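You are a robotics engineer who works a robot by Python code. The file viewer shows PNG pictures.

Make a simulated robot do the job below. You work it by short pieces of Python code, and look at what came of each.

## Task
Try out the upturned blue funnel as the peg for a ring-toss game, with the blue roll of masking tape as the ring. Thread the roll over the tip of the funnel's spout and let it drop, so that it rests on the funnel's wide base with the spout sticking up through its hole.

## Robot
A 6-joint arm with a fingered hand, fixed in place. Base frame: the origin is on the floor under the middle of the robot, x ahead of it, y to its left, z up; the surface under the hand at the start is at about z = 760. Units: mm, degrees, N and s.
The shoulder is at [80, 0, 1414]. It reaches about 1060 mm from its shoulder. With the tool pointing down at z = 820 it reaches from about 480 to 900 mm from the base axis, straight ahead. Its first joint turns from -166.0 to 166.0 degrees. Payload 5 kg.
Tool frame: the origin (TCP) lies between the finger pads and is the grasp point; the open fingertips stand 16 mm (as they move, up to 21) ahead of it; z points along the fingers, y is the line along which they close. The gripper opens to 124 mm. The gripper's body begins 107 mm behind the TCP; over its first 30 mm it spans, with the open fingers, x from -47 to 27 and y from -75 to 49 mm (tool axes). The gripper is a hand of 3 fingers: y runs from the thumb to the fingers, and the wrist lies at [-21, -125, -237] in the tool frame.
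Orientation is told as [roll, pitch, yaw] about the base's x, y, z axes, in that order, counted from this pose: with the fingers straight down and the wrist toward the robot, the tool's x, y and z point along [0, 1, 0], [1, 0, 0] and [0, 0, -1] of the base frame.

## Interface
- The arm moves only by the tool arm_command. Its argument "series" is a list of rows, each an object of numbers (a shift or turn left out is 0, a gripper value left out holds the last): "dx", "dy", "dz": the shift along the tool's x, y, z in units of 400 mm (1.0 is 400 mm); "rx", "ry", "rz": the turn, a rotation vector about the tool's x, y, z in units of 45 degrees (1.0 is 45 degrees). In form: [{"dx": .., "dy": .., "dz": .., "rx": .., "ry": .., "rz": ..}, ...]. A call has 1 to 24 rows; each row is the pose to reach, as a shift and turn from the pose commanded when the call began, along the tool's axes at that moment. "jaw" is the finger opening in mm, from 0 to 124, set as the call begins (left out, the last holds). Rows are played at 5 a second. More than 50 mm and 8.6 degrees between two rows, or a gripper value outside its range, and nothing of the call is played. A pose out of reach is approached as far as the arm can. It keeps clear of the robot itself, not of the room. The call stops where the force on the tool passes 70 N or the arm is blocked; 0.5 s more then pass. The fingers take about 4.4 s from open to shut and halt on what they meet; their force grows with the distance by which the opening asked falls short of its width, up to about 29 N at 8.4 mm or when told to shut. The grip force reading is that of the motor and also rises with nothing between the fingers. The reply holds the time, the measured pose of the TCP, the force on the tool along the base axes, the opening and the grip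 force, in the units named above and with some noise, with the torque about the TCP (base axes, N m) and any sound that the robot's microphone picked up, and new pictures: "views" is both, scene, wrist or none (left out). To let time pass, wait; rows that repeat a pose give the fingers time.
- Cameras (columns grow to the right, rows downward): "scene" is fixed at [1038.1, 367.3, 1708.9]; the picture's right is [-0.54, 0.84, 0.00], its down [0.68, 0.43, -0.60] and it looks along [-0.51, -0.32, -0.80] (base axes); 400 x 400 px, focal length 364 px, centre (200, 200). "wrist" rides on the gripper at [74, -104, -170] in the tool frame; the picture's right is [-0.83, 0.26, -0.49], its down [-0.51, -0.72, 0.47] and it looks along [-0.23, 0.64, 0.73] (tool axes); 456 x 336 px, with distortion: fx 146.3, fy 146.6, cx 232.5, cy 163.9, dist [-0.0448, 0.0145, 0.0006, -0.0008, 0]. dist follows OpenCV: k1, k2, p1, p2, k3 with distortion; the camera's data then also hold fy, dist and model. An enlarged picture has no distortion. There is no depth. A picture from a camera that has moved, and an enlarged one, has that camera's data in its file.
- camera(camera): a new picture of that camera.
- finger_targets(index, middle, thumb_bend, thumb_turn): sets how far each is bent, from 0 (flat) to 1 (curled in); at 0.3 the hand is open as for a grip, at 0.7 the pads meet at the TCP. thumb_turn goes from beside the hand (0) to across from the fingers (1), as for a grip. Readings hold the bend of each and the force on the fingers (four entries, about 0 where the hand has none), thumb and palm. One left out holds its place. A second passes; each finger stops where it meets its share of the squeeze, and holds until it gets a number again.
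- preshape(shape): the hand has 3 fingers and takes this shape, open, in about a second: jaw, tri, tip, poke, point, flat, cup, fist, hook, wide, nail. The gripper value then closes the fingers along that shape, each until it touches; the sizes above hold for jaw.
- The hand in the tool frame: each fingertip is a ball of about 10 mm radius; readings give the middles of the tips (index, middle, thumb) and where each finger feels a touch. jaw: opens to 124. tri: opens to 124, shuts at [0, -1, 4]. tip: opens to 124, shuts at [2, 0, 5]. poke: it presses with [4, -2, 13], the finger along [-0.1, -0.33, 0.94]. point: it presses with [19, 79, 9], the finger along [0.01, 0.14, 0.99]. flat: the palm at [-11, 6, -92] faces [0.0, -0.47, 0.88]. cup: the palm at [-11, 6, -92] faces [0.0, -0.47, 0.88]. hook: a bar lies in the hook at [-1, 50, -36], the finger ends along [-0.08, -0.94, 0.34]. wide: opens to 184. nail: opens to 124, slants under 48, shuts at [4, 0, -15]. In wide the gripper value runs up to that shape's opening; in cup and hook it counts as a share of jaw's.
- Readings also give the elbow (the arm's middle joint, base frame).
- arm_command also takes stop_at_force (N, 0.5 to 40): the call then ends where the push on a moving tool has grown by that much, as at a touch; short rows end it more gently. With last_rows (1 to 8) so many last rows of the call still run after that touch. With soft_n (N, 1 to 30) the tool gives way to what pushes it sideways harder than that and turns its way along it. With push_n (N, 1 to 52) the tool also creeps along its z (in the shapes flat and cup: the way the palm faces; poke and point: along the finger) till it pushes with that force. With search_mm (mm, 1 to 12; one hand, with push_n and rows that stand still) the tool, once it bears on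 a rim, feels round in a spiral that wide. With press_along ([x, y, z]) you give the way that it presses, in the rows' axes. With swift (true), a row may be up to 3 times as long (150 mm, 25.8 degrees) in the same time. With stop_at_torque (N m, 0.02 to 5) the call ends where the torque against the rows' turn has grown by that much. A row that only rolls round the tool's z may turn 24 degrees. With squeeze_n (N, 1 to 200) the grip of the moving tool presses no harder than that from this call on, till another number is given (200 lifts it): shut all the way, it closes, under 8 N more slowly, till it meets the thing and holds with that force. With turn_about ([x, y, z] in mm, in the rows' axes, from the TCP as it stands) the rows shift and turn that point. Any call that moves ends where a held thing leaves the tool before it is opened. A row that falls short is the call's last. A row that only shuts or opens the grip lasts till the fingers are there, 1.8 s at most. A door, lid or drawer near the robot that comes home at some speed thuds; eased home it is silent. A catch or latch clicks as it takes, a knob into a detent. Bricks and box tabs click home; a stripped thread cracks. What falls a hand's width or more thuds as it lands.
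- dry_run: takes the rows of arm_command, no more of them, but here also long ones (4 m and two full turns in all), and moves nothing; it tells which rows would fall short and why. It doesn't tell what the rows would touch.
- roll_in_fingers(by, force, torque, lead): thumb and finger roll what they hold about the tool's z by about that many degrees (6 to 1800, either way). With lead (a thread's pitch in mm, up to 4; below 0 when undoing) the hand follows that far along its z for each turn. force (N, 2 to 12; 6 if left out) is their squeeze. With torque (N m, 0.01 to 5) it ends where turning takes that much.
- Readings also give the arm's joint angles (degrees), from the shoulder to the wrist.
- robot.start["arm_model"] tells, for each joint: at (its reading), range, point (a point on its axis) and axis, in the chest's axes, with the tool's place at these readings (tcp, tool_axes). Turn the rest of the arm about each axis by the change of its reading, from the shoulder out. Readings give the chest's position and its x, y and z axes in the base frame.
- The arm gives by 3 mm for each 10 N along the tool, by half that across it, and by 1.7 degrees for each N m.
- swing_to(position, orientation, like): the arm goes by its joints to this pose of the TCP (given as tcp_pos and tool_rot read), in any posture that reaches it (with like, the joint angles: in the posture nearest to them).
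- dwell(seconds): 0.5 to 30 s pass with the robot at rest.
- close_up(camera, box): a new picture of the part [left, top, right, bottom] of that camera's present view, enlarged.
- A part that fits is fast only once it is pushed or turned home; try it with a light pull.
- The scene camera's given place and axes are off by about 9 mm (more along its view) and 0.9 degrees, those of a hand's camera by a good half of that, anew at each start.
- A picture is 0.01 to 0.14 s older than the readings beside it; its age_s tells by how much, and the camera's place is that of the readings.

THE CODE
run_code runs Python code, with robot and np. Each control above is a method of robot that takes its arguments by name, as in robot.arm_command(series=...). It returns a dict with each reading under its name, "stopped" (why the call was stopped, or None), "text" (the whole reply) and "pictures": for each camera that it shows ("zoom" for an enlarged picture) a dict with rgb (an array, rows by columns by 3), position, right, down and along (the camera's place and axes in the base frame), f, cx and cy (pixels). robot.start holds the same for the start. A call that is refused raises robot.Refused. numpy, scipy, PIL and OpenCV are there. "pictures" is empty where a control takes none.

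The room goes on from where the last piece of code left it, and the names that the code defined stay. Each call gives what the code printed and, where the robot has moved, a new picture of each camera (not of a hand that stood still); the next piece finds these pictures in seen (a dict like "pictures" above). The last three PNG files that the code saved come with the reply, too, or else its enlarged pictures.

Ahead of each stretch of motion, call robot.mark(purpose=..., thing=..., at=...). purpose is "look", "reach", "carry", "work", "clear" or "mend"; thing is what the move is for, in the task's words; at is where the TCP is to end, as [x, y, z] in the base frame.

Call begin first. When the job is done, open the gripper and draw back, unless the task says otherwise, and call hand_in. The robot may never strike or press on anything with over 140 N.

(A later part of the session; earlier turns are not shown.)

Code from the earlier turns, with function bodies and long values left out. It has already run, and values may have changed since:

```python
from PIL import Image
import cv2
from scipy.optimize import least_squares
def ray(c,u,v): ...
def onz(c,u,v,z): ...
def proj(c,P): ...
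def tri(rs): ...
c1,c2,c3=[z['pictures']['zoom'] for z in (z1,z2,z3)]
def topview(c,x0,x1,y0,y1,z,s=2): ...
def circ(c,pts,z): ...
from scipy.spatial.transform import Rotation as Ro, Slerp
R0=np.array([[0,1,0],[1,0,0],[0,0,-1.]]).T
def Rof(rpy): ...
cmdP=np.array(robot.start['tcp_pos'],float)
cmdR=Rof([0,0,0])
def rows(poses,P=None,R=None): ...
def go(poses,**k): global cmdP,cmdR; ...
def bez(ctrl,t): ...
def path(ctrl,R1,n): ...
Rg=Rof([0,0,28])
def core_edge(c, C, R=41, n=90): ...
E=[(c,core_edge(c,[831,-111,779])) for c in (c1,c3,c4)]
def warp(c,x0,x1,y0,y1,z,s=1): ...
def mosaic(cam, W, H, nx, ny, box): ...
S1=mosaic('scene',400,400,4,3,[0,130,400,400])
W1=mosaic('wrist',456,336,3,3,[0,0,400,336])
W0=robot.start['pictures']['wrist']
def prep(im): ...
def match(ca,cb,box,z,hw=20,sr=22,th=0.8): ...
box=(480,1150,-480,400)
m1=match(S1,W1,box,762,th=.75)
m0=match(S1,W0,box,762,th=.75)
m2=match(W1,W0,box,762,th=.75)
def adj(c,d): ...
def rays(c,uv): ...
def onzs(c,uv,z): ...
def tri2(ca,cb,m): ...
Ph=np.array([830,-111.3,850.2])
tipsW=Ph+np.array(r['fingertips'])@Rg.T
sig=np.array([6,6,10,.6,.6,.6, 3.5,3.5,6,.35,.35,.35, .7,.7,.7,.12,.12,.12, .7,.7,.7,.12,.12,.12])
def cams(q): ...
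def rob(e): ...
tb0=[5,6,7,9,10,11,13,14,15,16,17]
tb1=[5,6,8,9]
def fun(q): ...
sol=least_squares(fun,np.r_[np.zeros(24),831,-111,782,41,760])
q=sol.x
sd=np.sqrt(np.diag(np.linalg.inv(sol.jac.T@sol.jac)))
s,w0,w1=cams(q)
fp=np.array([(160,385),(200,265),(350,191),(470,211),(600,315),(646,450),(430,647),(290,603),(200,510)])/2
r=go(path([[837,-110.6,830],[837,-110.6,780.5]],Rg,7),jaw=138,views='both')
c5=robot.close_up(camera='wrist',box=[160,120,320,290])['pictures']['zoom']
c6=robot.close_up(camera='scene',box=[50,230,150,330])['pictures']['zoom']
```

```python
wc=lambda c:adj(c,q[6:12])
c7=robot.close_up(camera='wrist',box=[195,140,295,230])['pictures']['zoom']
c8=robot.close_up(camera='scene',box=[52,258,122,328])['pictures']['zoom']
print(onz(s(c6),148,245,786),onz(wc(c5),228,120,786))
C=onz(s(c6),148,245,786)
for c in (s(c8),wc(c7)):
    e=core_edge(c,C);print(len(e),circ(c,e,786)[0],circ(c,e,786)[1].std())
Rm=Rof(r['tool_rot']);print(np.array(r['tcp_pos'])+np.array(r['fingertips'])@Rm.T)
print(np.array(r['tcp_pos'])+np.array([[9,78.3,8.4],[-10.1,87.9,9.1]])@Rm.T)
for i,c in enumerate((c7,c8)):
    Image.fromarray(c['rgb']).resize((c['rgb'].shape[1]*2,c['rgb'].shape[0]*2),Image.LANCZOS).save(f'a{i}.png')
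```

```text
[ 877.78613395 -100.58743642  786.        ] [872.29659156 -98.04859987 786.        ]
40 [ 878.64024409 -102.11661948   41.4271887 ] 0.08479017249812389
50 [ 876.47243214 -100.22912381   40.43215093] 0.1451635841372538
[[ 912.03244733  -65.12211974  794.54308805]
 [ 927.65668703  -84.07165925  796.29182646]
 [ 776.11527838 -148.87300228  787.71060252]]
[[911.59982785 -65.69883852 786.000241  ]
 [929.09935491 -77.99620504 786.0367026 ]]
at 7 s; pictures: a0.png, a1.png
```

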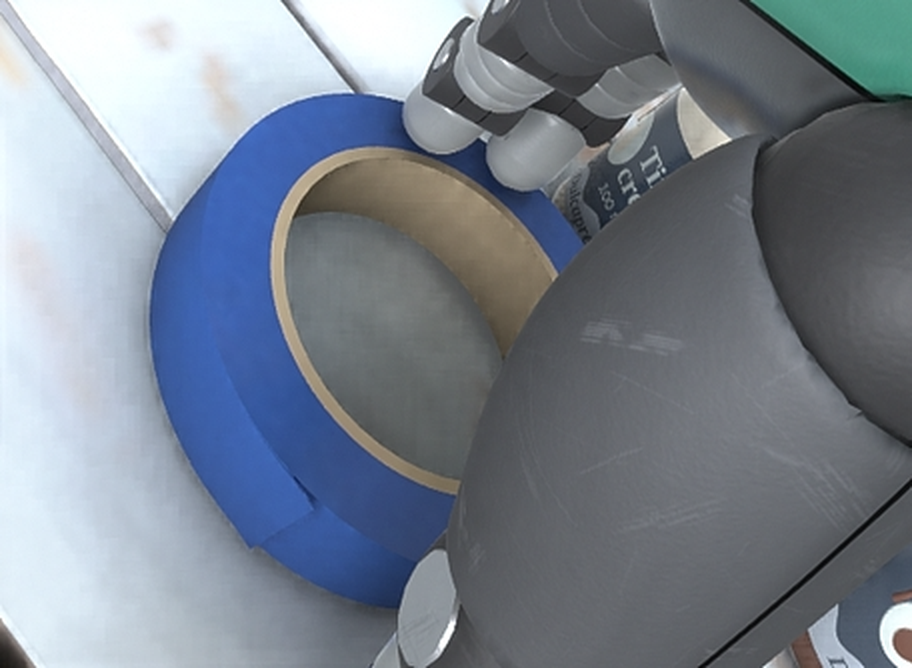

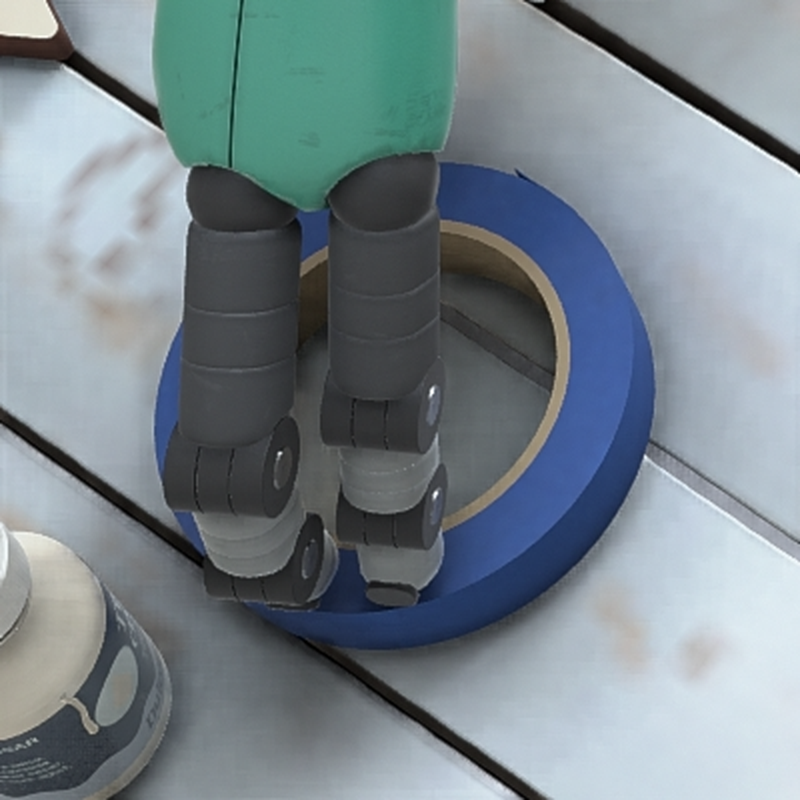

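```python
am=robot.start['arm_model'];chest=np.array(robot.start['chest position'])
def fk(j):
    T=np.eye(4)
    for a,a0,p,ax in zip(j,am['at'],am['point'],am['axis']):
        M=np.eye(4);M[:3,:3]=Ro.from_rotvec(np.array(ax)*(a-a0),degrees=True).as_matrix();M[:3,3]=p-M[:3,:3]@p;T=T@M
    return T[:3,:3]@am['tcp']+T[:3,3]+chest,T[:3,:3]@np.array(am['tool_axes']).T
def ik(P,R,j0=[16,42,0,46,28,-64,-51]):
    def f(j):
        p,r_=fk(j);return np.r_[p-P,5*Ro.from_matrix(r_.T@R).as_rotvec(degrees=True),j[2]]
    o=least_squares(f,np.array(j0,float));return o.x.round(0),round(np.linalg.norm(o.fun),1)
print('bottle cap',tri([(s(S1)['position'],ray(s(S1),140,533)),(w0(W0)['position'],ray(w0(W0),538/3-.33,402/3-.33))]))
def Rlean(yaw,t,p): return Ro.from_euler('z',yaw,degrees=True).as_matrix()@Ro.from_euler('y',-p,degrees=True).as_matrix()@Ro.from_euler('x',-t,degrees=True).as_matrix()@R0
tips=np.array([[9,65,5],[-16,64,6.5],[0,-66,4]])
for yaw,t,p in [(28,0,0),(28,10,1.5),(28,14,1.5),(32,12,1.5),(32,15,1.5),(32,18,2),(36,15,1.5),(36,18,2)]:
    R=Rlean(yaw,t,p);P=np.array([877,-98,781.])
    print(yaw,t,p,ik(P,R),(P+tips@R.T)[:,2].round(1),robot.dry_run(series=rows([([840,-110,815],Rg),(P+[0,0,40],R),(P,R)]))['text'].split('\n')[0])
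```

```text
bottle cap (array([ 975.17736583, -118.02417129,  859.50827431]), [np.float64(0.6645544268953861), np.float64(0.6645544268952622)])
28 0 0 (array([ 14.,  55.,  -0.,  12.,  36., -40., -63.]), np.float64(28.1)) [776.  774.5 777. ] would fall short: row 2, 3 (row 2: the arm is stretched; short by 19.0 mm and 0.0 degrees; no clear posture reaches the last pose from here)
28 10 1.5 (array([ 12.,  54.,   0.,  12.,  32., -33., -65.]), np.float64(6.7)) [776.2 779.1 775.3] would fall short: row 3 (row 3: the arm is stretched; short by 11.0 mm and 0.0 degrees; no clear posture reaches the last pose from here)
28 14 1.5 (array([ 11.,  52.,  -0.,  15.,  27., -32., -62.]), np.float64(0.0)) [775.7 780.2 775.4] every row is in reach
32 12 1.5 (array([ 12.,  54.,  -0.,  12.,  34., -34., -71.]), np.float64(6.5)) [775.9 779.6 775.4] would fall short: row 3 (row 3: the arm is stretched; short by 10.0 mm and 0.0 degrees; no clear posture reaches the last pose from here)
32 15 1.5 (array([ 11.,  54.,  -0.,  12.,  32., -31., -71.]), np.float64(1.0)) [775.5 780.5 775.4] every row is in reach
32 18 2 (array([ 11.,  47.,   0.,  25.,  26., -34., -65.]), np.float64(0.0)) [775.7 782.  774.9] every row is in reach
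36 15 1.5 (array([ 12.,  54.,   0.,  12.,  36., -33., -77.]), np.float64(4.4)) [775.5 780.5 775.4] would fall short: row 3 (row 3: the arm is stretched; short by 6.0 mm and 0.0 degrees; no clear posture reaches the last pose from here)
36 18 2 (array([ 11.,  50.,  -0.,  20.,  32., -34., -74.]), np.float64(0.0)) [775.7 782.  774.9] every row is in reach
at 7 s; pictures: scene, wrist
```

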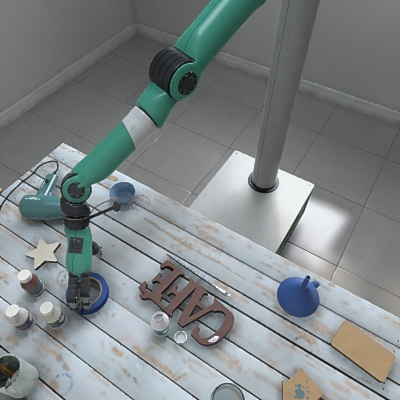

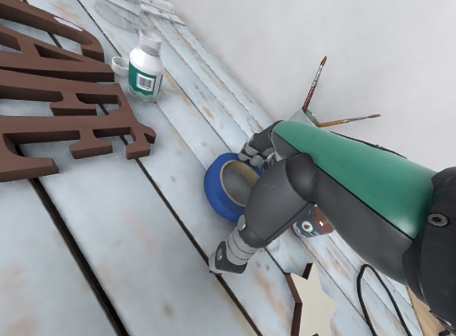

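```python
Rg=Rlean(30,16,1.3)
print(ik(np.array([876.5,-99,780]),Rg))
robot.mark(purpose='mend',thing='blue roll of masking tape',at=[876,-99,818])
r=go(path([[838,-110.6,818],[845,-106,830],[876,-99,818]],Rg,1)[:0]+[([838,-110.6,790],cmdR),([840,-110,803],cmdR)]+
     [(bez([[840,-110,803],[843,-109,828],[870,-99,826],[876,-99,818]],e),Slerp([0,1],Ro.from_matrix([cmdR,Rg]))(e).as_matrix()) for e in (.16,.36,.58,.78,.93,1)],views='both')
c7=robot.close_up(camera='wrist',box=[175,150,285,245])['pictures']['zoom']
c8=robot.close_up(camera='scene',box=[35,245,125,335])['pictures']['zoom']
for c in (s(c8),wc(c7)):
    e=core_edge(c,[876,-101,786])
    if len(e)>5: print(len(e),circ(c,e,786)[0],circ(c,e,786)[1].std())
```

```text
(array([ 11.,  50.,  -0.,  20.,  26., -33., -63.]), np.float64(0.0))
t: 8.6
tcp_pos: [876.6, -98.1, 817.9]
tool_rot: [-16.0, -1.5, 30.0]
force: [-0.2, -0.1, -0.5]
ft_torque: [-0.02, -0.01, 0.01]
grip_width: 136.3
finger_force: 0.0
shape: wide
bend: [0.28, 0.27, 0.38, 0.97]
finger forces: [0.0, 0.1, 0.1, 0.0, 0.1, 0.0]
fingertips: [[7.6, 78.4, -0.7], [-16.1, 78.6, 0.4], [0.1, -78.9, -0.9]]
joint angles: [10.7, 43.3, 0.0, 38.9, 19.7, -44.8, -55.2]
elbow: [388.9, -58.6, 1139.7]
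joints allow a turn about the tool's z of: [80.0, -10.0]
chest position: [-0.3, -0.0, 1414.1]
chest axes: [[1.0, -0.0002, -0.0001], [0.0002, 1.0, 0.0], [0.0001, 0.0, 1.0]]
21 [ 864.95289198 -108.31679938   41.41615195] 0.05575640488400634
30 [ 862.50483762 -106.49800639   40.4774466 ] 0.12117813558339836
at 9 s; pictures: scene, wrist, 050_zoom.png, 051_zoom.png
```

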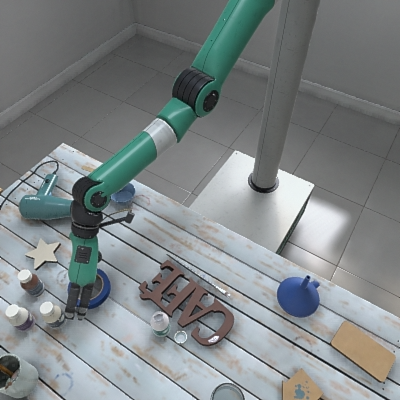

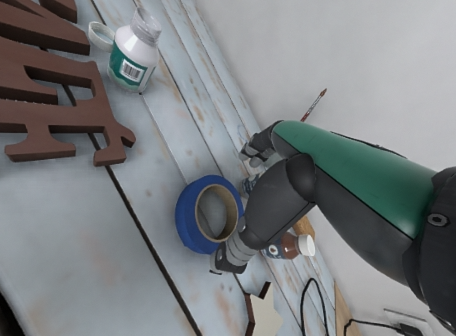

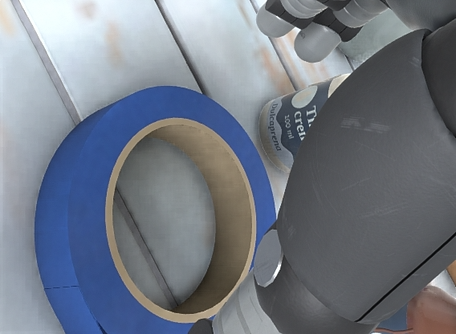

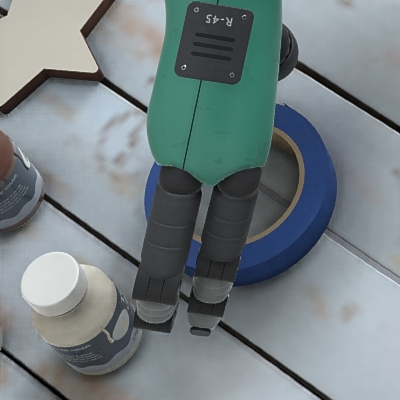

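```python
Rg=Rlean(30,12,1.0);Pg=np.array([861.8,-105.2,780])
print(ik(Pg,Rg))
ps=path([[862,-105,812],[861.8,-105.2,808],Pg],Rg,8)
t=robot.dry_run(series=rows(ps))['text'];print(t)
if t.startswith('every'):
    robot.mark(purpose='reach',thing='blue roll of masking tape',at=Pg.tolist())
    r=go(ps,stop_at_force=5,views='both')
    c7=robot.close_up(camera='wrist',box=[175,135,315,285])['pictures']['zoom']
    c8=robot.close_up(camera='scene',box=[40,245,130,335])['pictures']['zoom']
    for c in (s(c8),wc(c7)):
        e=core_edge(c,[863.5,-107.5,786])
        if len(e)>5: print(len(e),circ(c,e,786)[0],circ(c,e,786)[1].std())
```

```text
(array([ 12.,  48.,   0.,  24.,  28., -39., -63.]), np.float64(0.0))
every row is in reach
fingertips at the last pose, as now bent (base frame): [[925.0, -59.0, 779.0], [938.0, -79.0, 783.0], [793.0, -144.0, 779.0]]
t: 11.3
tcp_pos: [861.0, -103.9, 779.1]
tool_rot: [-11.9, -0.8, 29.9]
force: [-0.1, -0.3, -0.7]
ft_torque: [-0.01, 0.01, -0.03]
grip_width: 136.3
finger_force: 0.1
shape: wide
bend: [0.28, 0.27, 0.38, 0.97]
finger forces: [0.0, 0.0, 0.0, 0.0, 0.0, 0.0]
fingertips: [[7.6, 78.4, -0.7], [-16.1, 78.6, 0.4], [0.1, -78.9, -0.9]]
joint angles: [12.4, 47.2, 0.0, 25.5, 27.1, -39.7, -62.1]
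elbow: [405.1, -75.1, 1159.5]
joints allow a turn about the tool's z of: [80.0, 0.0]
chest position: [-0.4, -0.0, 1414.1]
chest axes: [[1.0, -0.0002, 0.0], [0.0002, 1.0, 0.0], [0.0, 0.0, 1.0]]
35 [ 864.80007017 -108.03224268   41.13121855] 0.05586176000095651
49 [ 863.58564915 -106.70070248   41.04256142] 0.06751918911125909
at 11 s; pictures: scene, wrist, 055_zoom.png, 056_zoom.png
```

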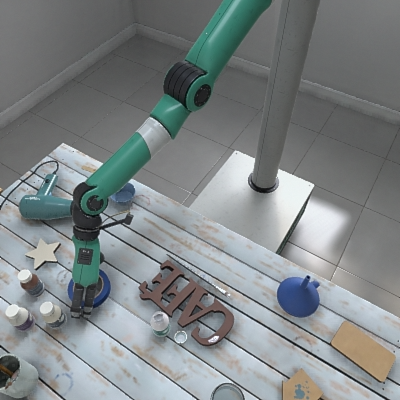

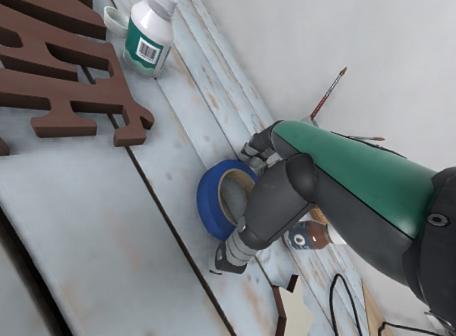

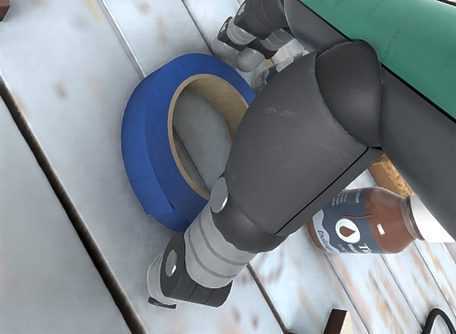

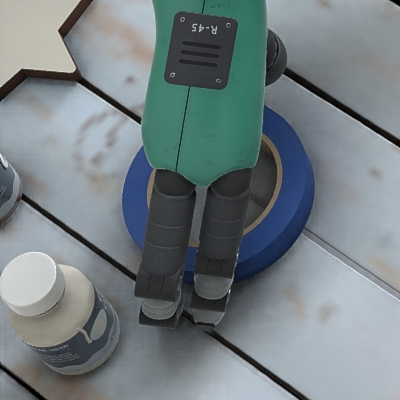

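```python
r=go([(cmdP+[0.8,-0.5,0.7],cmdR)],jaw=0,squeeze_n=15,views='both')
c7=robot.close_up(camera='wrist',box=[175,135,315,285])['pictures']['zoom']
```

```text
t: 12.0
tcp_pos: [862.6, -105.0, 779.4]
tool_rot: [-11.9, -0.9, 29.8]
force: [0.3, 0.9, 0.1]
ft_torque: [0.03, 0.03, 0.01]
grip_width: 124.6
finger_force: 0.1
shape: wide
bend: [0.3, 0.31, 0.34, 0.97]
finger forces: [0.0, 0.0, 0.0, 0.1, 0.0, 0.1]
fingertips: [[8.4, 71.3, 3.9], [-15.7, 70.2, 5.4], [-0.1, -72.9, 1.7]]
joint angles: [12.4, 47.8, 0.0, 24.5, 27.3, -39.3, -62.4]
elbow: [406.4, -70.2, 1166.5]
joints allow a turn about the tool's z of: [80.0, 0.0]
chest position: [-0.4, -0.0, 1414.1]
chest axes: [[1.0, -0.0002, 0.0], [0.0002, 1.0, 0.0], [0.0, 0.0, 1.0]]
at 12 s; pictures: scene, wrist, 059_zoom.png
```

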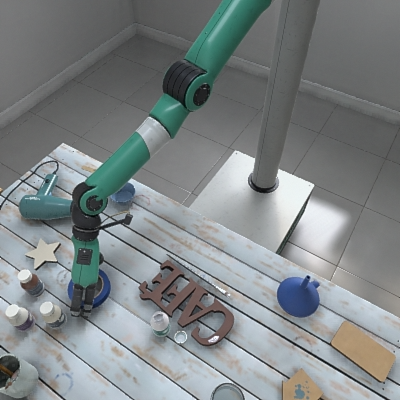

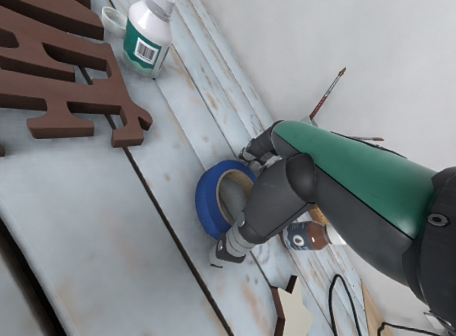

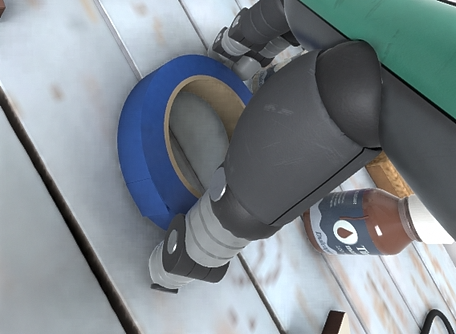

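```python
r=robot.dwell(seconds=0.5);print(r['text'])
Rm=Rof(r['tool_rot']);print(np.array(r['tcp_pos'])+np.array(r['fingertips'])@Rm.T)
c7=robot.close_up(camera='wrist',box=[175,135,315,285])['pictures']['zoom']
c8=robot.close_up(camera='scene',box=[40,245,130,335])['pictures']['zoom']
for c in (s(c8),wc(c7)):
    e=core_edge(c,[863.5,-107.5,786])
    if len(e)>5: print(len(e),circ(c,e,786)[0],circ(c,e,786)[1].std())
```

```text
t: 12.7
tcp_pos: [862.4, -105.0, 779.2]
tool_rot: [-11.9, -0.9, 29.9]
force: [0.4, -0.2, -0.7]
mean force: [0.48, -0.09, 0.03]
ft_torque: [-0.02, 0.0, -0.01]
grip_width: 117.6
finger_force: 0.1
shape: wide
bend: [0.32, 0.38, 0.33, 0.97]
finger forces: [0.0, 0.1, 0.0, 0.1, 0.0, 0.1]
fingertips: [[8.4, 67.1, 5.4], [-15.3, 58.6, 5.4], [-0.1, -72.9, 1.7]]
joint angles: [12.4, 47.8, 0.0, 24.5, 27.4, -39.3, -62.5]
elbow: [404.7, -69.2, 1162.9]
chest position: [-0.3, -0.0, 1414.1]
chest axes: [[1.0, -0.0002, 0.0], [0.0002, 1.0, 0.0], [0.0, 0.0, 1.0]]
[[ 917.11489045  -65.34051923  773.23876287]
 [ 921.24089332  -89.71931766  777.99168696]
 [ 799.45691434 -141.71112454  776.41229439]]
34 [ 862.017384   -110.33276458   41.16339088] 0.06513753893024382
47 [ 862.05000656 -109.08093621   41.01901887] 0.06307935856983919
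at 13 s; pictures: scene, wrist, 062_zoom.png, 063_zoom.png
```

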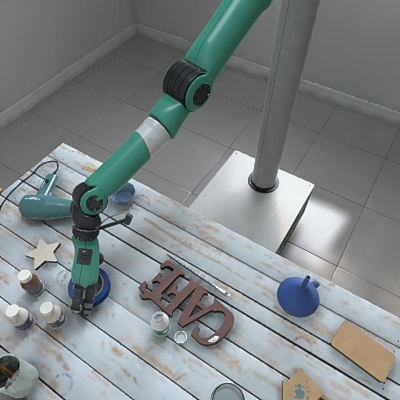

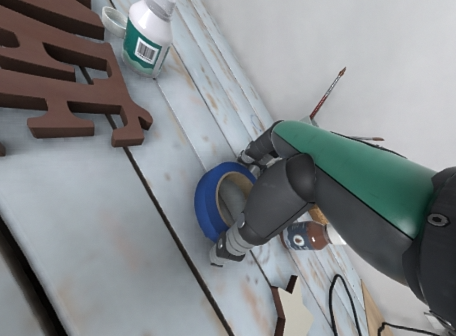

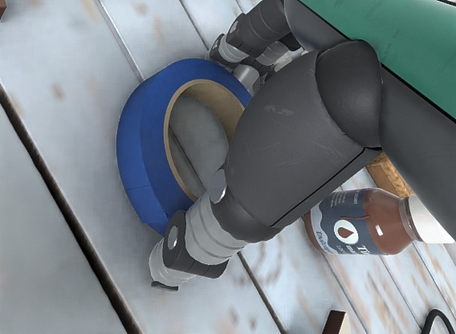

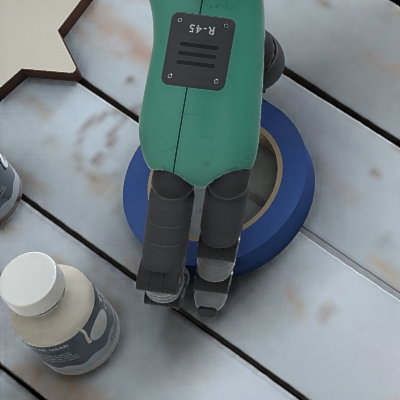

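```python
x=robot.camera(camera='wrist');print(x['text'],x.keys())
```

```text
taken dict_keys(['stopped', 'text', 'taken', 'pictures'])
at 13 s; pictures: none, as the robot has not moved
```

```python
r=robot.dwell(seconds=0.8);print(r['text'])
Rm=Rof(r['tool_rot']);print(np.array(r['tcp_pos'])+np.array(r['fingertips'])@Rm.T)
c7=robot.close_up(camera='wrist',box=[175,135,315,285])['pictures']['zoom']
c8=robot.close_up(camera='scene',box=[40,245,130,335])['pictures']['zoom']
for c in (s(c8),wc(c7)):
    e=core_edge(c,[862,-109,786])
    if len(e)>5: print(len(e),circ(c,e,786)[0],circ(c,e,786)[1].std())
```

```text
t: 13.7
tcp_pos: [863.1, -105.5, 781.4]
tool_rot: [-11.9, -1.1, 29.9]
force: [-0.7, 0.4, 1.5]
mean force: [0.03, 0.13, 0.61]
ft_torque: [0.14, -0.05, -0.03]
grip_width: 115.6
finger_force: 15.1
shape: wide
bend: [0.35, 0.41, 0.33, 0.98]
finger forces: [10.4, 6.6, 0.1, 0.0, 15.4, 0.1]
fingertips: [[8.0, 58.4, 6.0], [-16.6, 53.4, 5.4], [0.0, -70.4, 2.7]]
touch: [[6.2, 48.6, -4.7], [-16.3, 47.6, 4.6], [1.1, -60.2, -5.5]]
joint angles: [12.4, 47.9, 0.0, 24.6, 27.4, -39.4, -62.4]
elbow: [408.1, -71.2, 1166.1]
chest position: [-0.4, -0.0, 1414.1]
chest axes: [[1.0, -0.0002, 0.0], [0.0002, 1.0, 0.0], [0.0, 0.0, 1.0]]
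[[ 910.55714472  -70.60812665  775.00182921]
 [ 918.06685369  -93.91436317  780.56452733]
 [ 802.40321784 -141.04443258  777.40701268]]
33 [ 861.61685386 -110.45489811   41.18806454] 0.0618966601949308
45 [ 859.26410124 -109.20555757   40.91587405] 0.06598953469973777
at 14 s; pictures: scene, wrist, 067_zoom.png, 068_zoom.png
```

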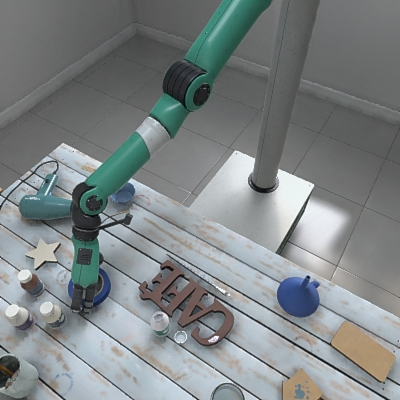

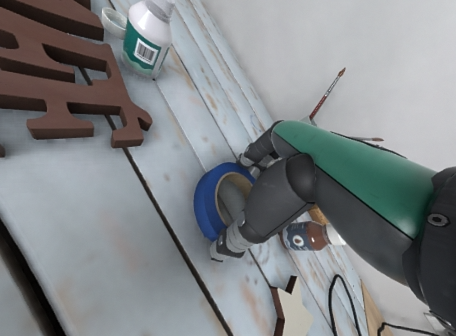

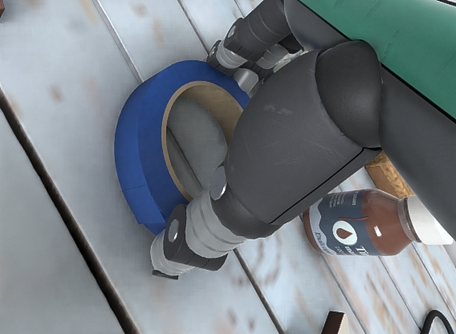

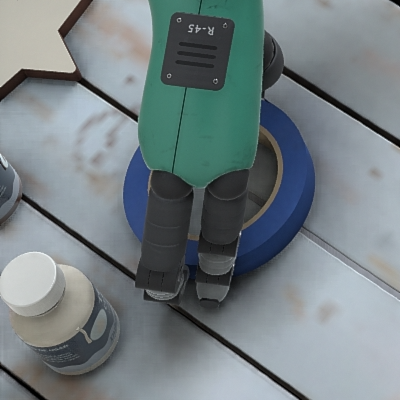

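```python
robot.mark(purpose='carry',thing='blue roll of masking tape',at=[578,394,935])
P0=cmdP.copy()
ps=[(P0+d,cmdR) for d in ([0,0,4],[-1,0,12],[-3,0,26],[-8,3,46],[-15,9,66],[-22,16,82],[-26,21,90])]
r=go(ps,views='both')
c7=robot.close_up(camera='wrist',box=[175,135,315,285])['pictures']['zoom']
c8=robot.close_up(camera='scene',box=[35,225,135,325])['pictures']['zoom']
```

```text
t: 15.8
tcp_pos: [835.7, -84.2, 871.3]
tool_rot: [-12.0, -0.9, 29.8]
force: [0.2, 0.4, -0.6]
ft_torque: [0.03, -0.02, -0.01]
grip_width: 114.9
finger_force: 15.2
shape: wide
bend: [0.35, 0.41, 0.33, 0.98]
finger forces: [9.3, 7.2, 0.0, 0.0, 16.3, 0.0]
fingertips: [[9.2, 58.0, 6.8], [-16.6, 53.4, 5.4], [0.0, -70.4, 2.7]]
touch: [[6.8, 47.3, -3.6], [-15.4, 46.9, 5.2], [-0.5, -59.7, -5.2]]
joint angles: [11.0, 35.4, 0.0, 61.9, 18.3, -62.0, -48.3]
elbow: [348.9, -52.4, 1098.7]
joints allow a turn about the tool's z of: [110.0, -40.0]
chest position: [-0.3, -0.0, 1414.1]
chest axes: [[1.0, -0.0002, -0.0001], [0.0002, 1.0, 0.0], [0.0001, 0.0, 1.0]]
at 16 s; pictures: scene, wrist, 071_zoom.png, 072_zoom.png
```

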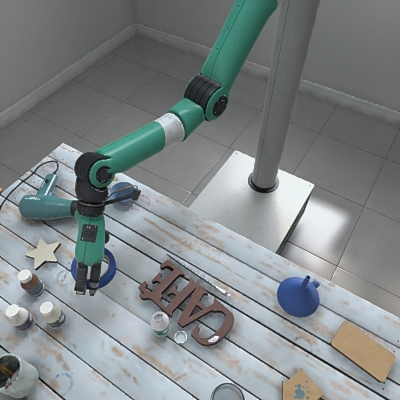

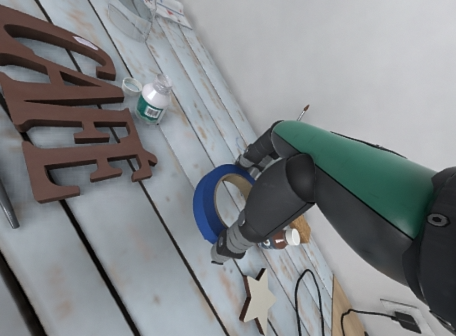

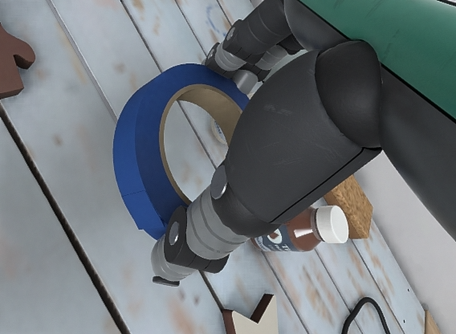

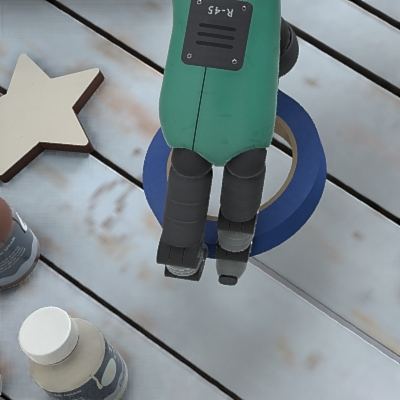

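```python
def edge_px(c,ctr,rmax):
    im=c['rgb'].astype(np.float32);bl=cv2.GaussianBlur(im[...,2]-im[...,0],(0,0),0.6)
    tan=(bl<-18).astype(np.uint8);blue=(bl>55).astype(np.uint8);k=np.ones((5,5),np.uint8)
    m=(cv2.dilate(tan,k)>0)&(cv2.dilate(blue,k)>0)&(bl>5)&(bl<50)
    v,u=np.nonzero(m);p=np.c_[u,v].astype(float);return p[np.linalg.norm(p-ctr,axis=1)<rmax]
def ringpose(cs,C0):
    es=[edge_px(c,proj(c,C0)[0],60*c['f']/np.linalg.norm(C0-c['position'])) for c in cs]
    def f(x):
        n=np.array([x[3],x[4],1]);n/=np.linalg.norm(n);o=[]
        for i,(c,e) in enumerate(zip(cs,es)):
            if len(e)<5: continue
            C=x[:3]+(x[5:8] if i else 0)
            d=rays(c,e);P=c['position']+d*(((C-c['position'])@n)/(d@n))[:,None]
            o.append((np.linalg.norm(P-C,axis=1)-41.1)/0.5)
        return np.concatenate(o+[x[5:8]/1.5])
    o=least_squares(f,np.r_[C0,0,0,0,0,0],loss='soft_l1');x=o.x;n=np.array([x[3],x[4],1]);n/=np.linalg.norm(n)
    print([len(e) for e in es],o.fun.std().round(2),x[5:].round(1));return x[:3],n
C,n=ringpose([wc(c7),s(c8)],np.array([833,-88,876.]));print(C,n,np.degrees(np.arccos(n[2])))
Rm=Rof(r['tool_rot']);Ct=Rm.T@(C-r['tcp_pos']);nt=Rm.T@n;print(Ct,nt)
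c9=robot.close_up(camera='scene',box=[263,260,333,330])['pictures']['zoom']
```

```text
[96, 173] 2.72 [13.4  3.7  2.1]
[821.89195119 -84.35893337 901.55902208] [-0.16758496  0.45494803  0.87460709] 29.00149061573978
[  0.24756444 -11.58435747 -31.17751214] [ 0.28607134  0.09440067 -0.95354691]
at 16 s; pictures: 074_zoom.png
```

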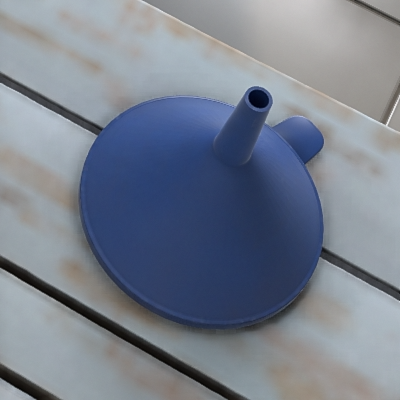

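```python
def basis(n):
    a=np.cross([0,1,0],n);a/=np.linalg.norm(a);return a,np.cross(n,a)
def core_edge3(c,C,n,w=8):
    a,b=basis(n);im=c['rgb'].astype(np.float32);bl=cv2.GaussianBlur(im[...,2]-im[...,0],(0,0),0.6);pts=[]
    for t in np.linspace(0,2*np.pi,120,endpoint=False):
        rs=np.linspace(41-w,41+w,101)
        uv=proj(c,C+np.outer(rs,a*np.cos(t)+b*np.sin(t))).astype(np.float32)
        v=cv2.remap(bl,uv[None,:,0].copy(),uv[None,:,1].copy(),cv2.INTER_LINEAR)[0]
        if v.max()<45 or v.min()>-10: continue
        th=(v.max()+v.min())/2;k=np.where((v[:-1]<th)&(v[1:]>=th))[0]
        if len(k) and v[max(0,k[-1]-15):k[-1]+1].min()<-5: pts.append(uv[k[-1]])
    return np.array(pts)
def ringpose(cs,C0,n0):
    C,n=np.array(C0,float),np.array(n0,float)
    for it in range(3):
        es=[core_edge3(c,C,n,12 if it==0 else 7) for c in cs]
        def f(x):
            n=np.array([x[3],x[4],1]);n/=np.linalg.norm(n);o=[]
            for i,(c,e) in enumerate(zip(cs,es)):
                if len(e)<5: continue
                C=x[:3]+(x[5:8] if i else 0)
                d=rays(c,e);P=c['position']+d*(((C-c['position'])@n)/(d@n))[:,None]
                o.append((np.linalg.norm(P-C,axis=1)-41.1)/0.2)
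            return np.concatenate(o+[x[5:8]/1.5])
        o=least_squares(f,np.r_[C,n[:2]/n[2],0,0,0],loss='soft_l1');x=o.x;n=np.array([x[3],x[4],1]);n/=np.linalg.norm(n);C=x[:3]
    print([len(e) for e in es],o.fun.std().round(2),x[5:].round(1))
    a,b=basis(n);t=np.linspace(0,2*np.pi,72)[:,None]
    for i,c in enumerate(cs):
        im=cv2.resize(c['rgb'],None,fx=2,fy=2,interpolation=cv2.INTER_CUBIC)
        for R,dz in ((41.1,0),(56,0),(56,-24)):
            for u,v in proj(c,C+(x[5:8] if i else 0)+n*dz+R*(a*np.cos(t)+b*np.sin(t))): cv2.circle(im,(int(2*u+1),int(2*v+1)),1,(255,60,0),-1)
        Image.fromarray(im).save(f'a{i}.png')
    return C,n
C,n=ringpose([wc(c7),s(c8)],[833,-88,876.],[0,0,1]);print(C,n,np.degrees(np.arccos(n[2])))
Ct=Rm.T@(C-r['tcp_pos']);nt=Rm.T@n;print(Ct,nt)
```

```text
[54, 46] 0.32 [ 1.1 -1.1  2.1]
[832.43720235 -89.45890726 874.52702147] [-0.0101709   0.04188436  0.99907069] 2.470304379407375
[-3.56631768 -5.39352348 -2.628099  ] [-0.16715792  0.02768072 -0.98554148]
at 16 s; pictures: a0.png, a1.png
```

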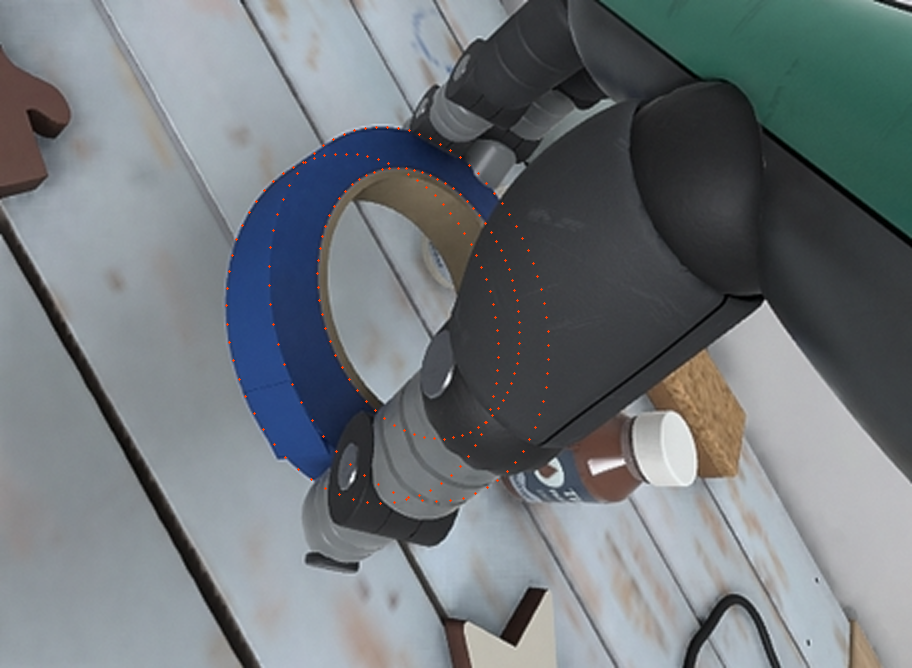

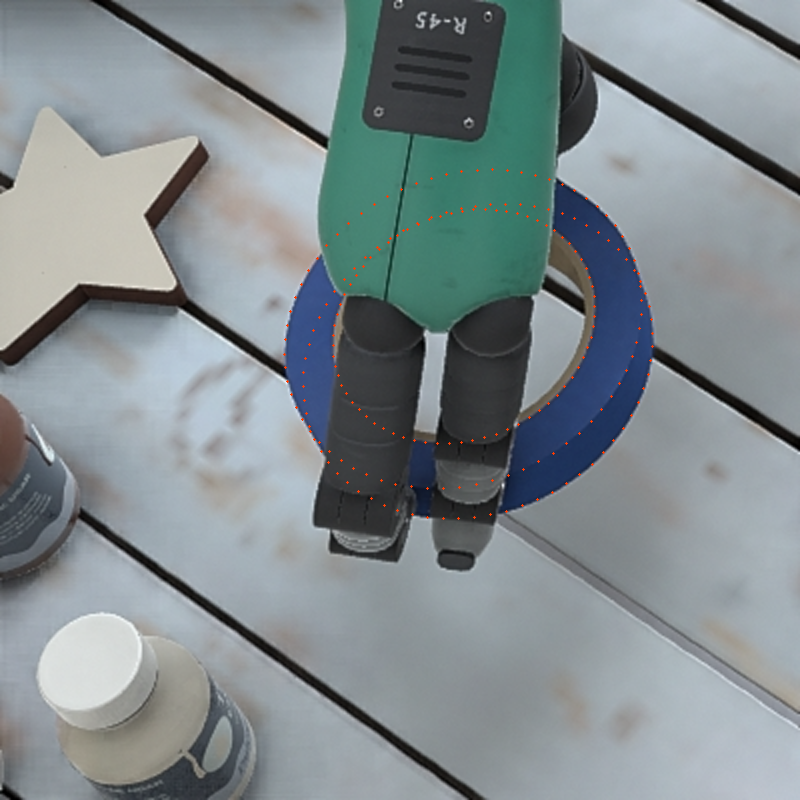

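```python
Rf=Rlean(34,9.6,1.6);print(Rf@nt)
F=np.array([575.3,389.5])
Pf=np.r_[F,935]-Rf@Ct;print(Pf)
ps=path([[790,-20,955],[650,260,960],Pf],Rf,20)
t=robot.dry_run(series=rows(ps+[(Pf-[0,0,105],Rf)]))['text'];print(t)
if t.startswith('every'):
    robot.mark(purpose='carry',thing='blue roll of masking tape',at=Pf.round(1).tolist())
    r=go(ps,views='both')
    c7=robot.close_up(camera='wrist',box=[150,140,310,280])['pictures']['zoom']
    c8=robot.close_up(camera='scene',box=[263,230,363,330])['pictures']['zoom']
```

```text
[ 0.00005716 -0.00051574  0.99999987]
[578.12219487 395.11644227 931.96579268]
every row is in reach
fingertips at the last pose, as now bent (base frame): [[622.0, 435.0, 820.0], [632.0, 412.0, 826.0], [520.0, 357.0, 822.0]]
t: 20.2
tcp_pos: [578.7, 396.4, 931.6]
tool_rot: [-9.4, -1.7, 33.9]
force: [0.7, -0.5, -0.7]
ft_torque: [0.03, 0.0, -0.04]
grip_width: 115.0
finger_force: 14.8
shape: wide
bend: [0.35, 0.41, 0.33, 0.98]
finger forces: [10.4, 6.6, 0.0, 0.1, 16.2, 0.1]
fingertips: [[7.5, 59.6, 6.8], [-14.5, 54.2, 5.3], [-1.2, -69.6, 3.2]]
touch: [[5.9, 47.8, -4.3], [-14.1, 47.6, 5.2], [0.3, -60.1, -4.9]]
joint angles: [-41.6, 17.7, 0.0, 100.0, -12.5, -80.0, 2.5]
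elbow: [200.4, 109.3, 1027.8]
joints allow a turn about the tool's z of: [100.0, -150.0]
chest position: [-0.3, 0.1, 1414.1]
chest axes: [[1.0, -0.0002, -0.0001], [0.0002, 1.0, 0.0], [0.0001, 0.0, 1.0]]
at 20 s; pictures: scene, wrist, 077_zoom.png, 078_zoom.png
```

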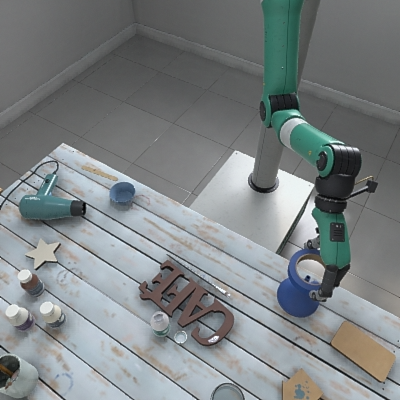

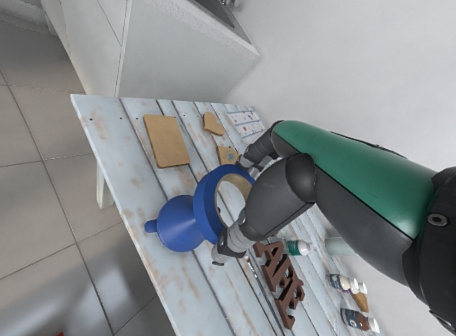

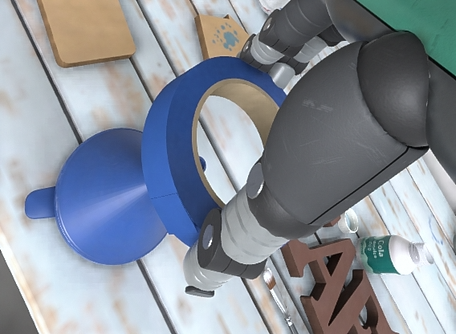

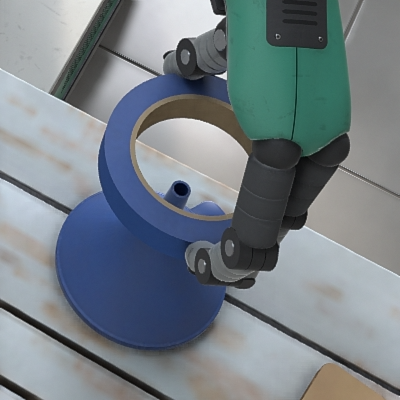

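```python
C,n=ringpose([wc(c7),s(c8)],np.r_[F,935],[0,0,1]);print(C,n)
print(tri([(s(c8)['position'],ray(s(c8),181,188)),(wc(c7)['position'],ray(wc(c7),200,164))]))
print(circ(wc(c7),[(55,195),(66,160),(90,136),(120,128),(61,232),(80,255),(112,265),(145,254)],765))
```

```text
[62, 66] 0.34 [1.3 0.8 0.6]
[575.35874317 388.97365028 934.70415366] [ 0.01530132 -0.0226478   0.9996264 ]
(array([573.89301469, 388.75945632, 884.93498734]), [np.float64(0.4219291261971654), np.float64(0.42192912619712336)])
(array([572.8434111 , 389.07937903,  57.20885116]), array([-0.49288314,  0.02985791,  0.3763172 , -0.14088099,  0.01021065,  0.21656595,  0.25159533, -0.25078292]))
at 20 s; pictures: a0.png, a1.png
```

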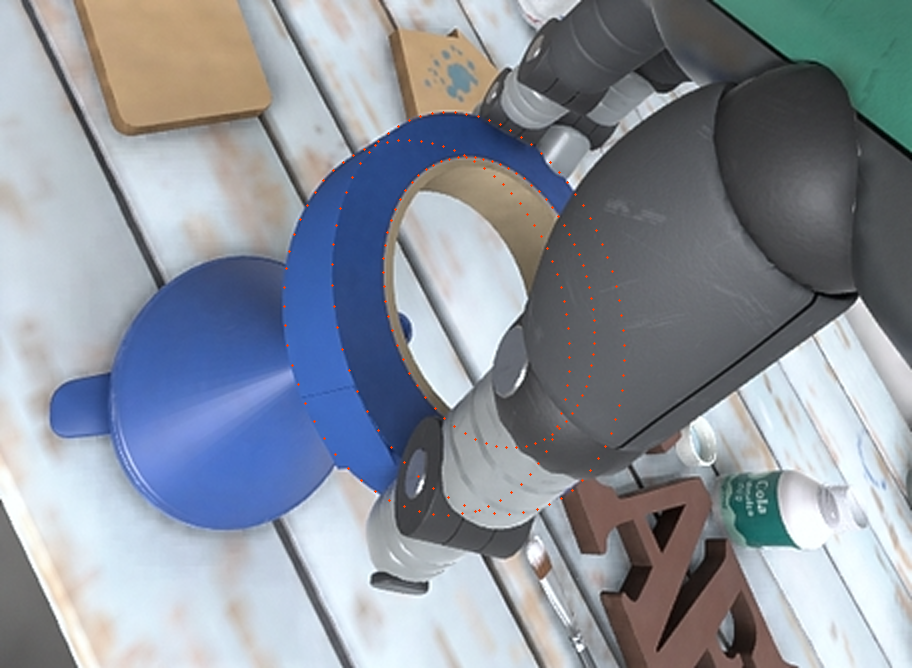

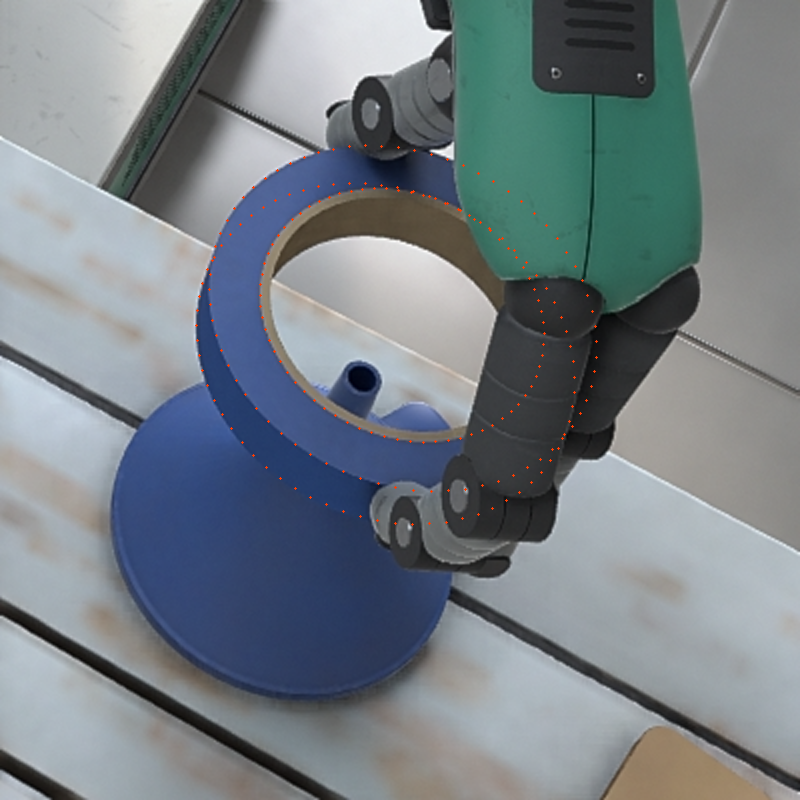

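```python
Pd=cmdP+[-1.5,-0.2,-102]
robot.mark(purpose='carry',thing='blue roll of masking tape',at=Pd.round(1).tolist())
P0=cmdP.copy()
r=go([(P0+(Pd-P0)*e,cmdR) for e in np.linspace(0,1,11)[1:]],stop_at_force=4,views='both')
c7=robot.close_up(camera='wrist',box=[150,140,310,280])['pictures']['zoom']
c8=robot.close_up(camera='scene',box=[255,240,355,340])['pictures']['zoom']
```

```text
t: 24.9
tcp_pos: [574.9, 395.7, 829.7]
tool_rot: [-9.5, -1.8, 34.1]
force: [-0.1, 0.3, -1.1]
ft_torque: [0.02, 0.01, -0.01]
grip_width: 114.8
finger_force: 14.8
shape: wide
bend: [0.35, 0.41, 0.33, 0.98]
finger forces: [9.3, 6.7, 0.1, 0.0, 15.3, 0.0]
fingertips: [[7.5, 59.6, 6.8], [-15.8, 53.5, 5.1], [-0.5, -70.5, 2.9]]
touch: [[5.9, 48.2, -3.5], [-14.3, 46.9, 5.4], [1.5, -60.2, -5.2]]
joint angles: [-41.9, 13.9, 0.0, 89.0, -13.7, -65.6, 6.2]
elbow: [182.9, 93.8, 1020.2]
joints allow a turn about the tool's z of: [110.0, -120.0]
chest position: [-0.3, 0.1, 1414.1]
chest axes: [[1.0, -0.0002, -0.0001], [0.0002, 1.0, -0.0001], [0.0001, 0.0001, 1.0]]
at 25 s; pictures: scene, wrist, 081_zoom.png, 082_zoom.png
```

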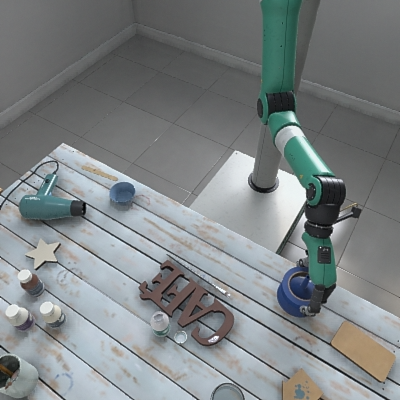

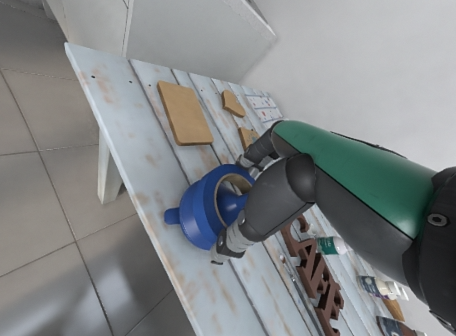

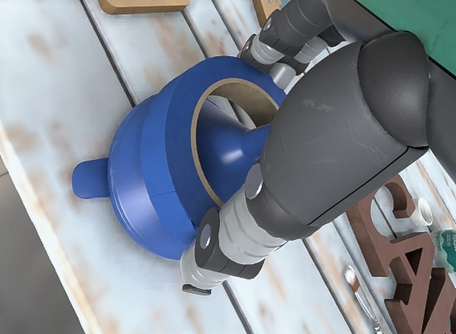

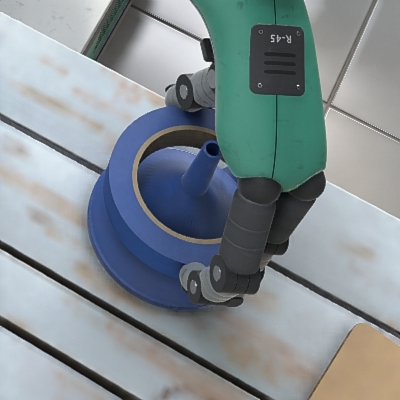

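```python
robot.mark(purpose='clear',thing='blue roll of masking tape',at=cmdP.round(1).tolist())
r=go([(cmdP,cmdR)],jaw=146,views='both')
c7=robot.close_up(camera='wrist',box=[150,140,310,280])['pictures']['zoom']
c8=robot.close_up(camera='scene',box=[255,240,355,340])['pictures']['zoom']
```

```text
t: 26.8
tcp_pos: [574.9, 395.8, 829.5]
tool_rot: [-9.5, -1.8, 34.1]
force: [0.3, 0.0, -0.4]
mean force: [0.07, -0.01, -0.17]
ft_torque: [0.0, -0.04, 0.02]
grip_width: 146.6
finger_force: 0.1
shape: wide
bend: [0.26, 0.25, 0.0, 1.0]
finger forces: [0.0, 0.0, 0.0, 0.0, 0.0, 0.1]
fingertips: [[7.9, 81.6, -1.9], [-16.0, 82.0, -1.9], [0.9, -83.2, -3.1]]
joint angles: [-41.9, 13.9, 0.0, 89.0, -13.7, -65.5, 6.2]
elbow: [182.9, 93.8, 1020.2]
joints allow a turn about the tool's z of: [110.0, -120.0]
chest position: [-0.4, 0.1, 1414.1]
chest axes: [[1.0, -0.0002, 0.0], [0.0002, 1.0, 0.0], [0.0, 0.0, 1.0]]
at 27 s; pictures: scene, wrist, 085_zoom.png, 086_zoom.png
```

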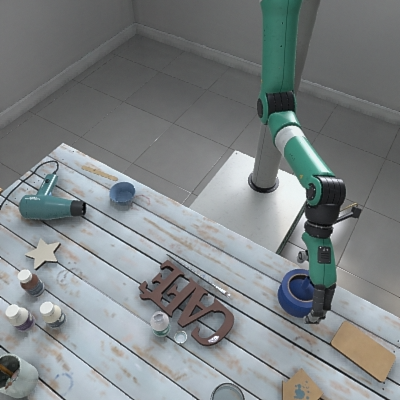

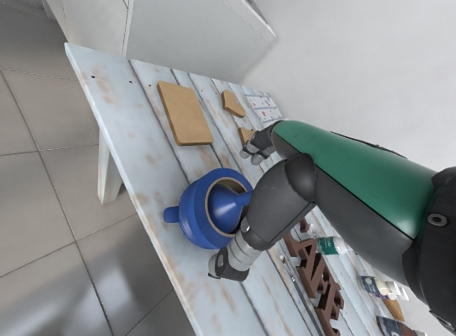

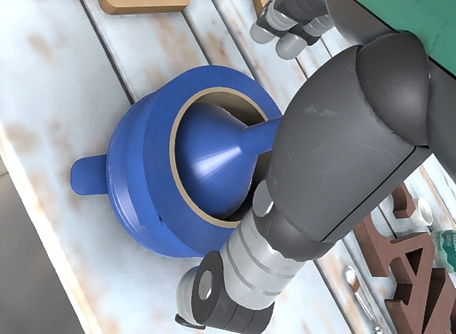

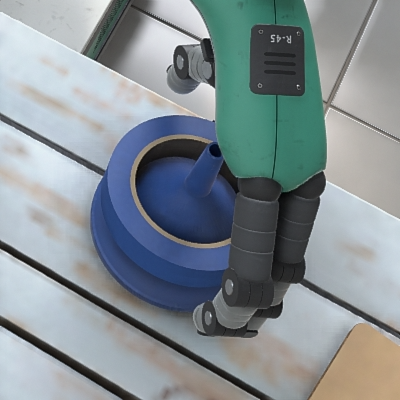

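```python
Pu=cmdP+[0,0,180]
robot.mark(purpose='clear',thing='blue roll of masking tape',at=Pu.round(1).tolist())
r=go(path([Pu],cmdR,9),views='both')
c7=robot.close_up(camera='wrist',box=[120,190,230,275])['pictures']['zoom']
c8=robot.close_up(camera='scene',box=[263,260,333,330])['pictures']['zoom']
C,n=ringpose([wc(c7),s(c8)],np.r_[F,816],[0,0,1]);print(C,n,np.degrees(np.arccos(n[2])))
Image.fromarray(c7['rgb']).save('a0.png');Image.fromarray(c8['rgb']).save('a1.png')
Image.fromarray(np.hstack([robot.start['pictures']['scene']['rgb'],r['pictures']['scene']['rgb']])).resize((1600,800),Image.LANCZOS).save('cmp.png')
```

```text
t: 28.9
tcp_pos: [576.9, 396.5, 1009.4]
tool_rot: [-9.5, -1.8, 34.1]
force: [0.6, 0.3, 0.5]
ft_torque: [0.04, -0.06, 0.01]
grip_width: 145.9
finger_force: 0.1
shape: wide
bend: [0.26, 0.25, 0.02, 1.0]
finger forces: [0.0, 0.0, 0.1, 0.0, 0.1, 0.0]
fingertips: [[7.9, 81.6, -1.9], [-16.0, 82.0, -1.9], [0.0, -84.1, -4.6]]
joint angles: [-41.8, 22.3, 0.0, 106.4, -12.4, -90.6, 0.2]
elbow: [222.2, 127.5, 1045.5]
joints allow a turn about the tool's z of: [80.0, -90.0]
chest position: [-0.4, 0.1, 1414.1]
chest axes: [[1.0, -0.0002, 0.0], [0.0002, 1.0, -0.0001], [0.0, 0.0001, 1.0]]
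[112, 114] 0.25 [ 2.  -0.1  0.4]
[569.11960153 390.71030588 817.71772696] [-0.06943878 -0.02384695  0.99730115] 4.210415320155743
at 29 s; pictures: scene, wrist, a0.png, a1.png, cmp.png
```

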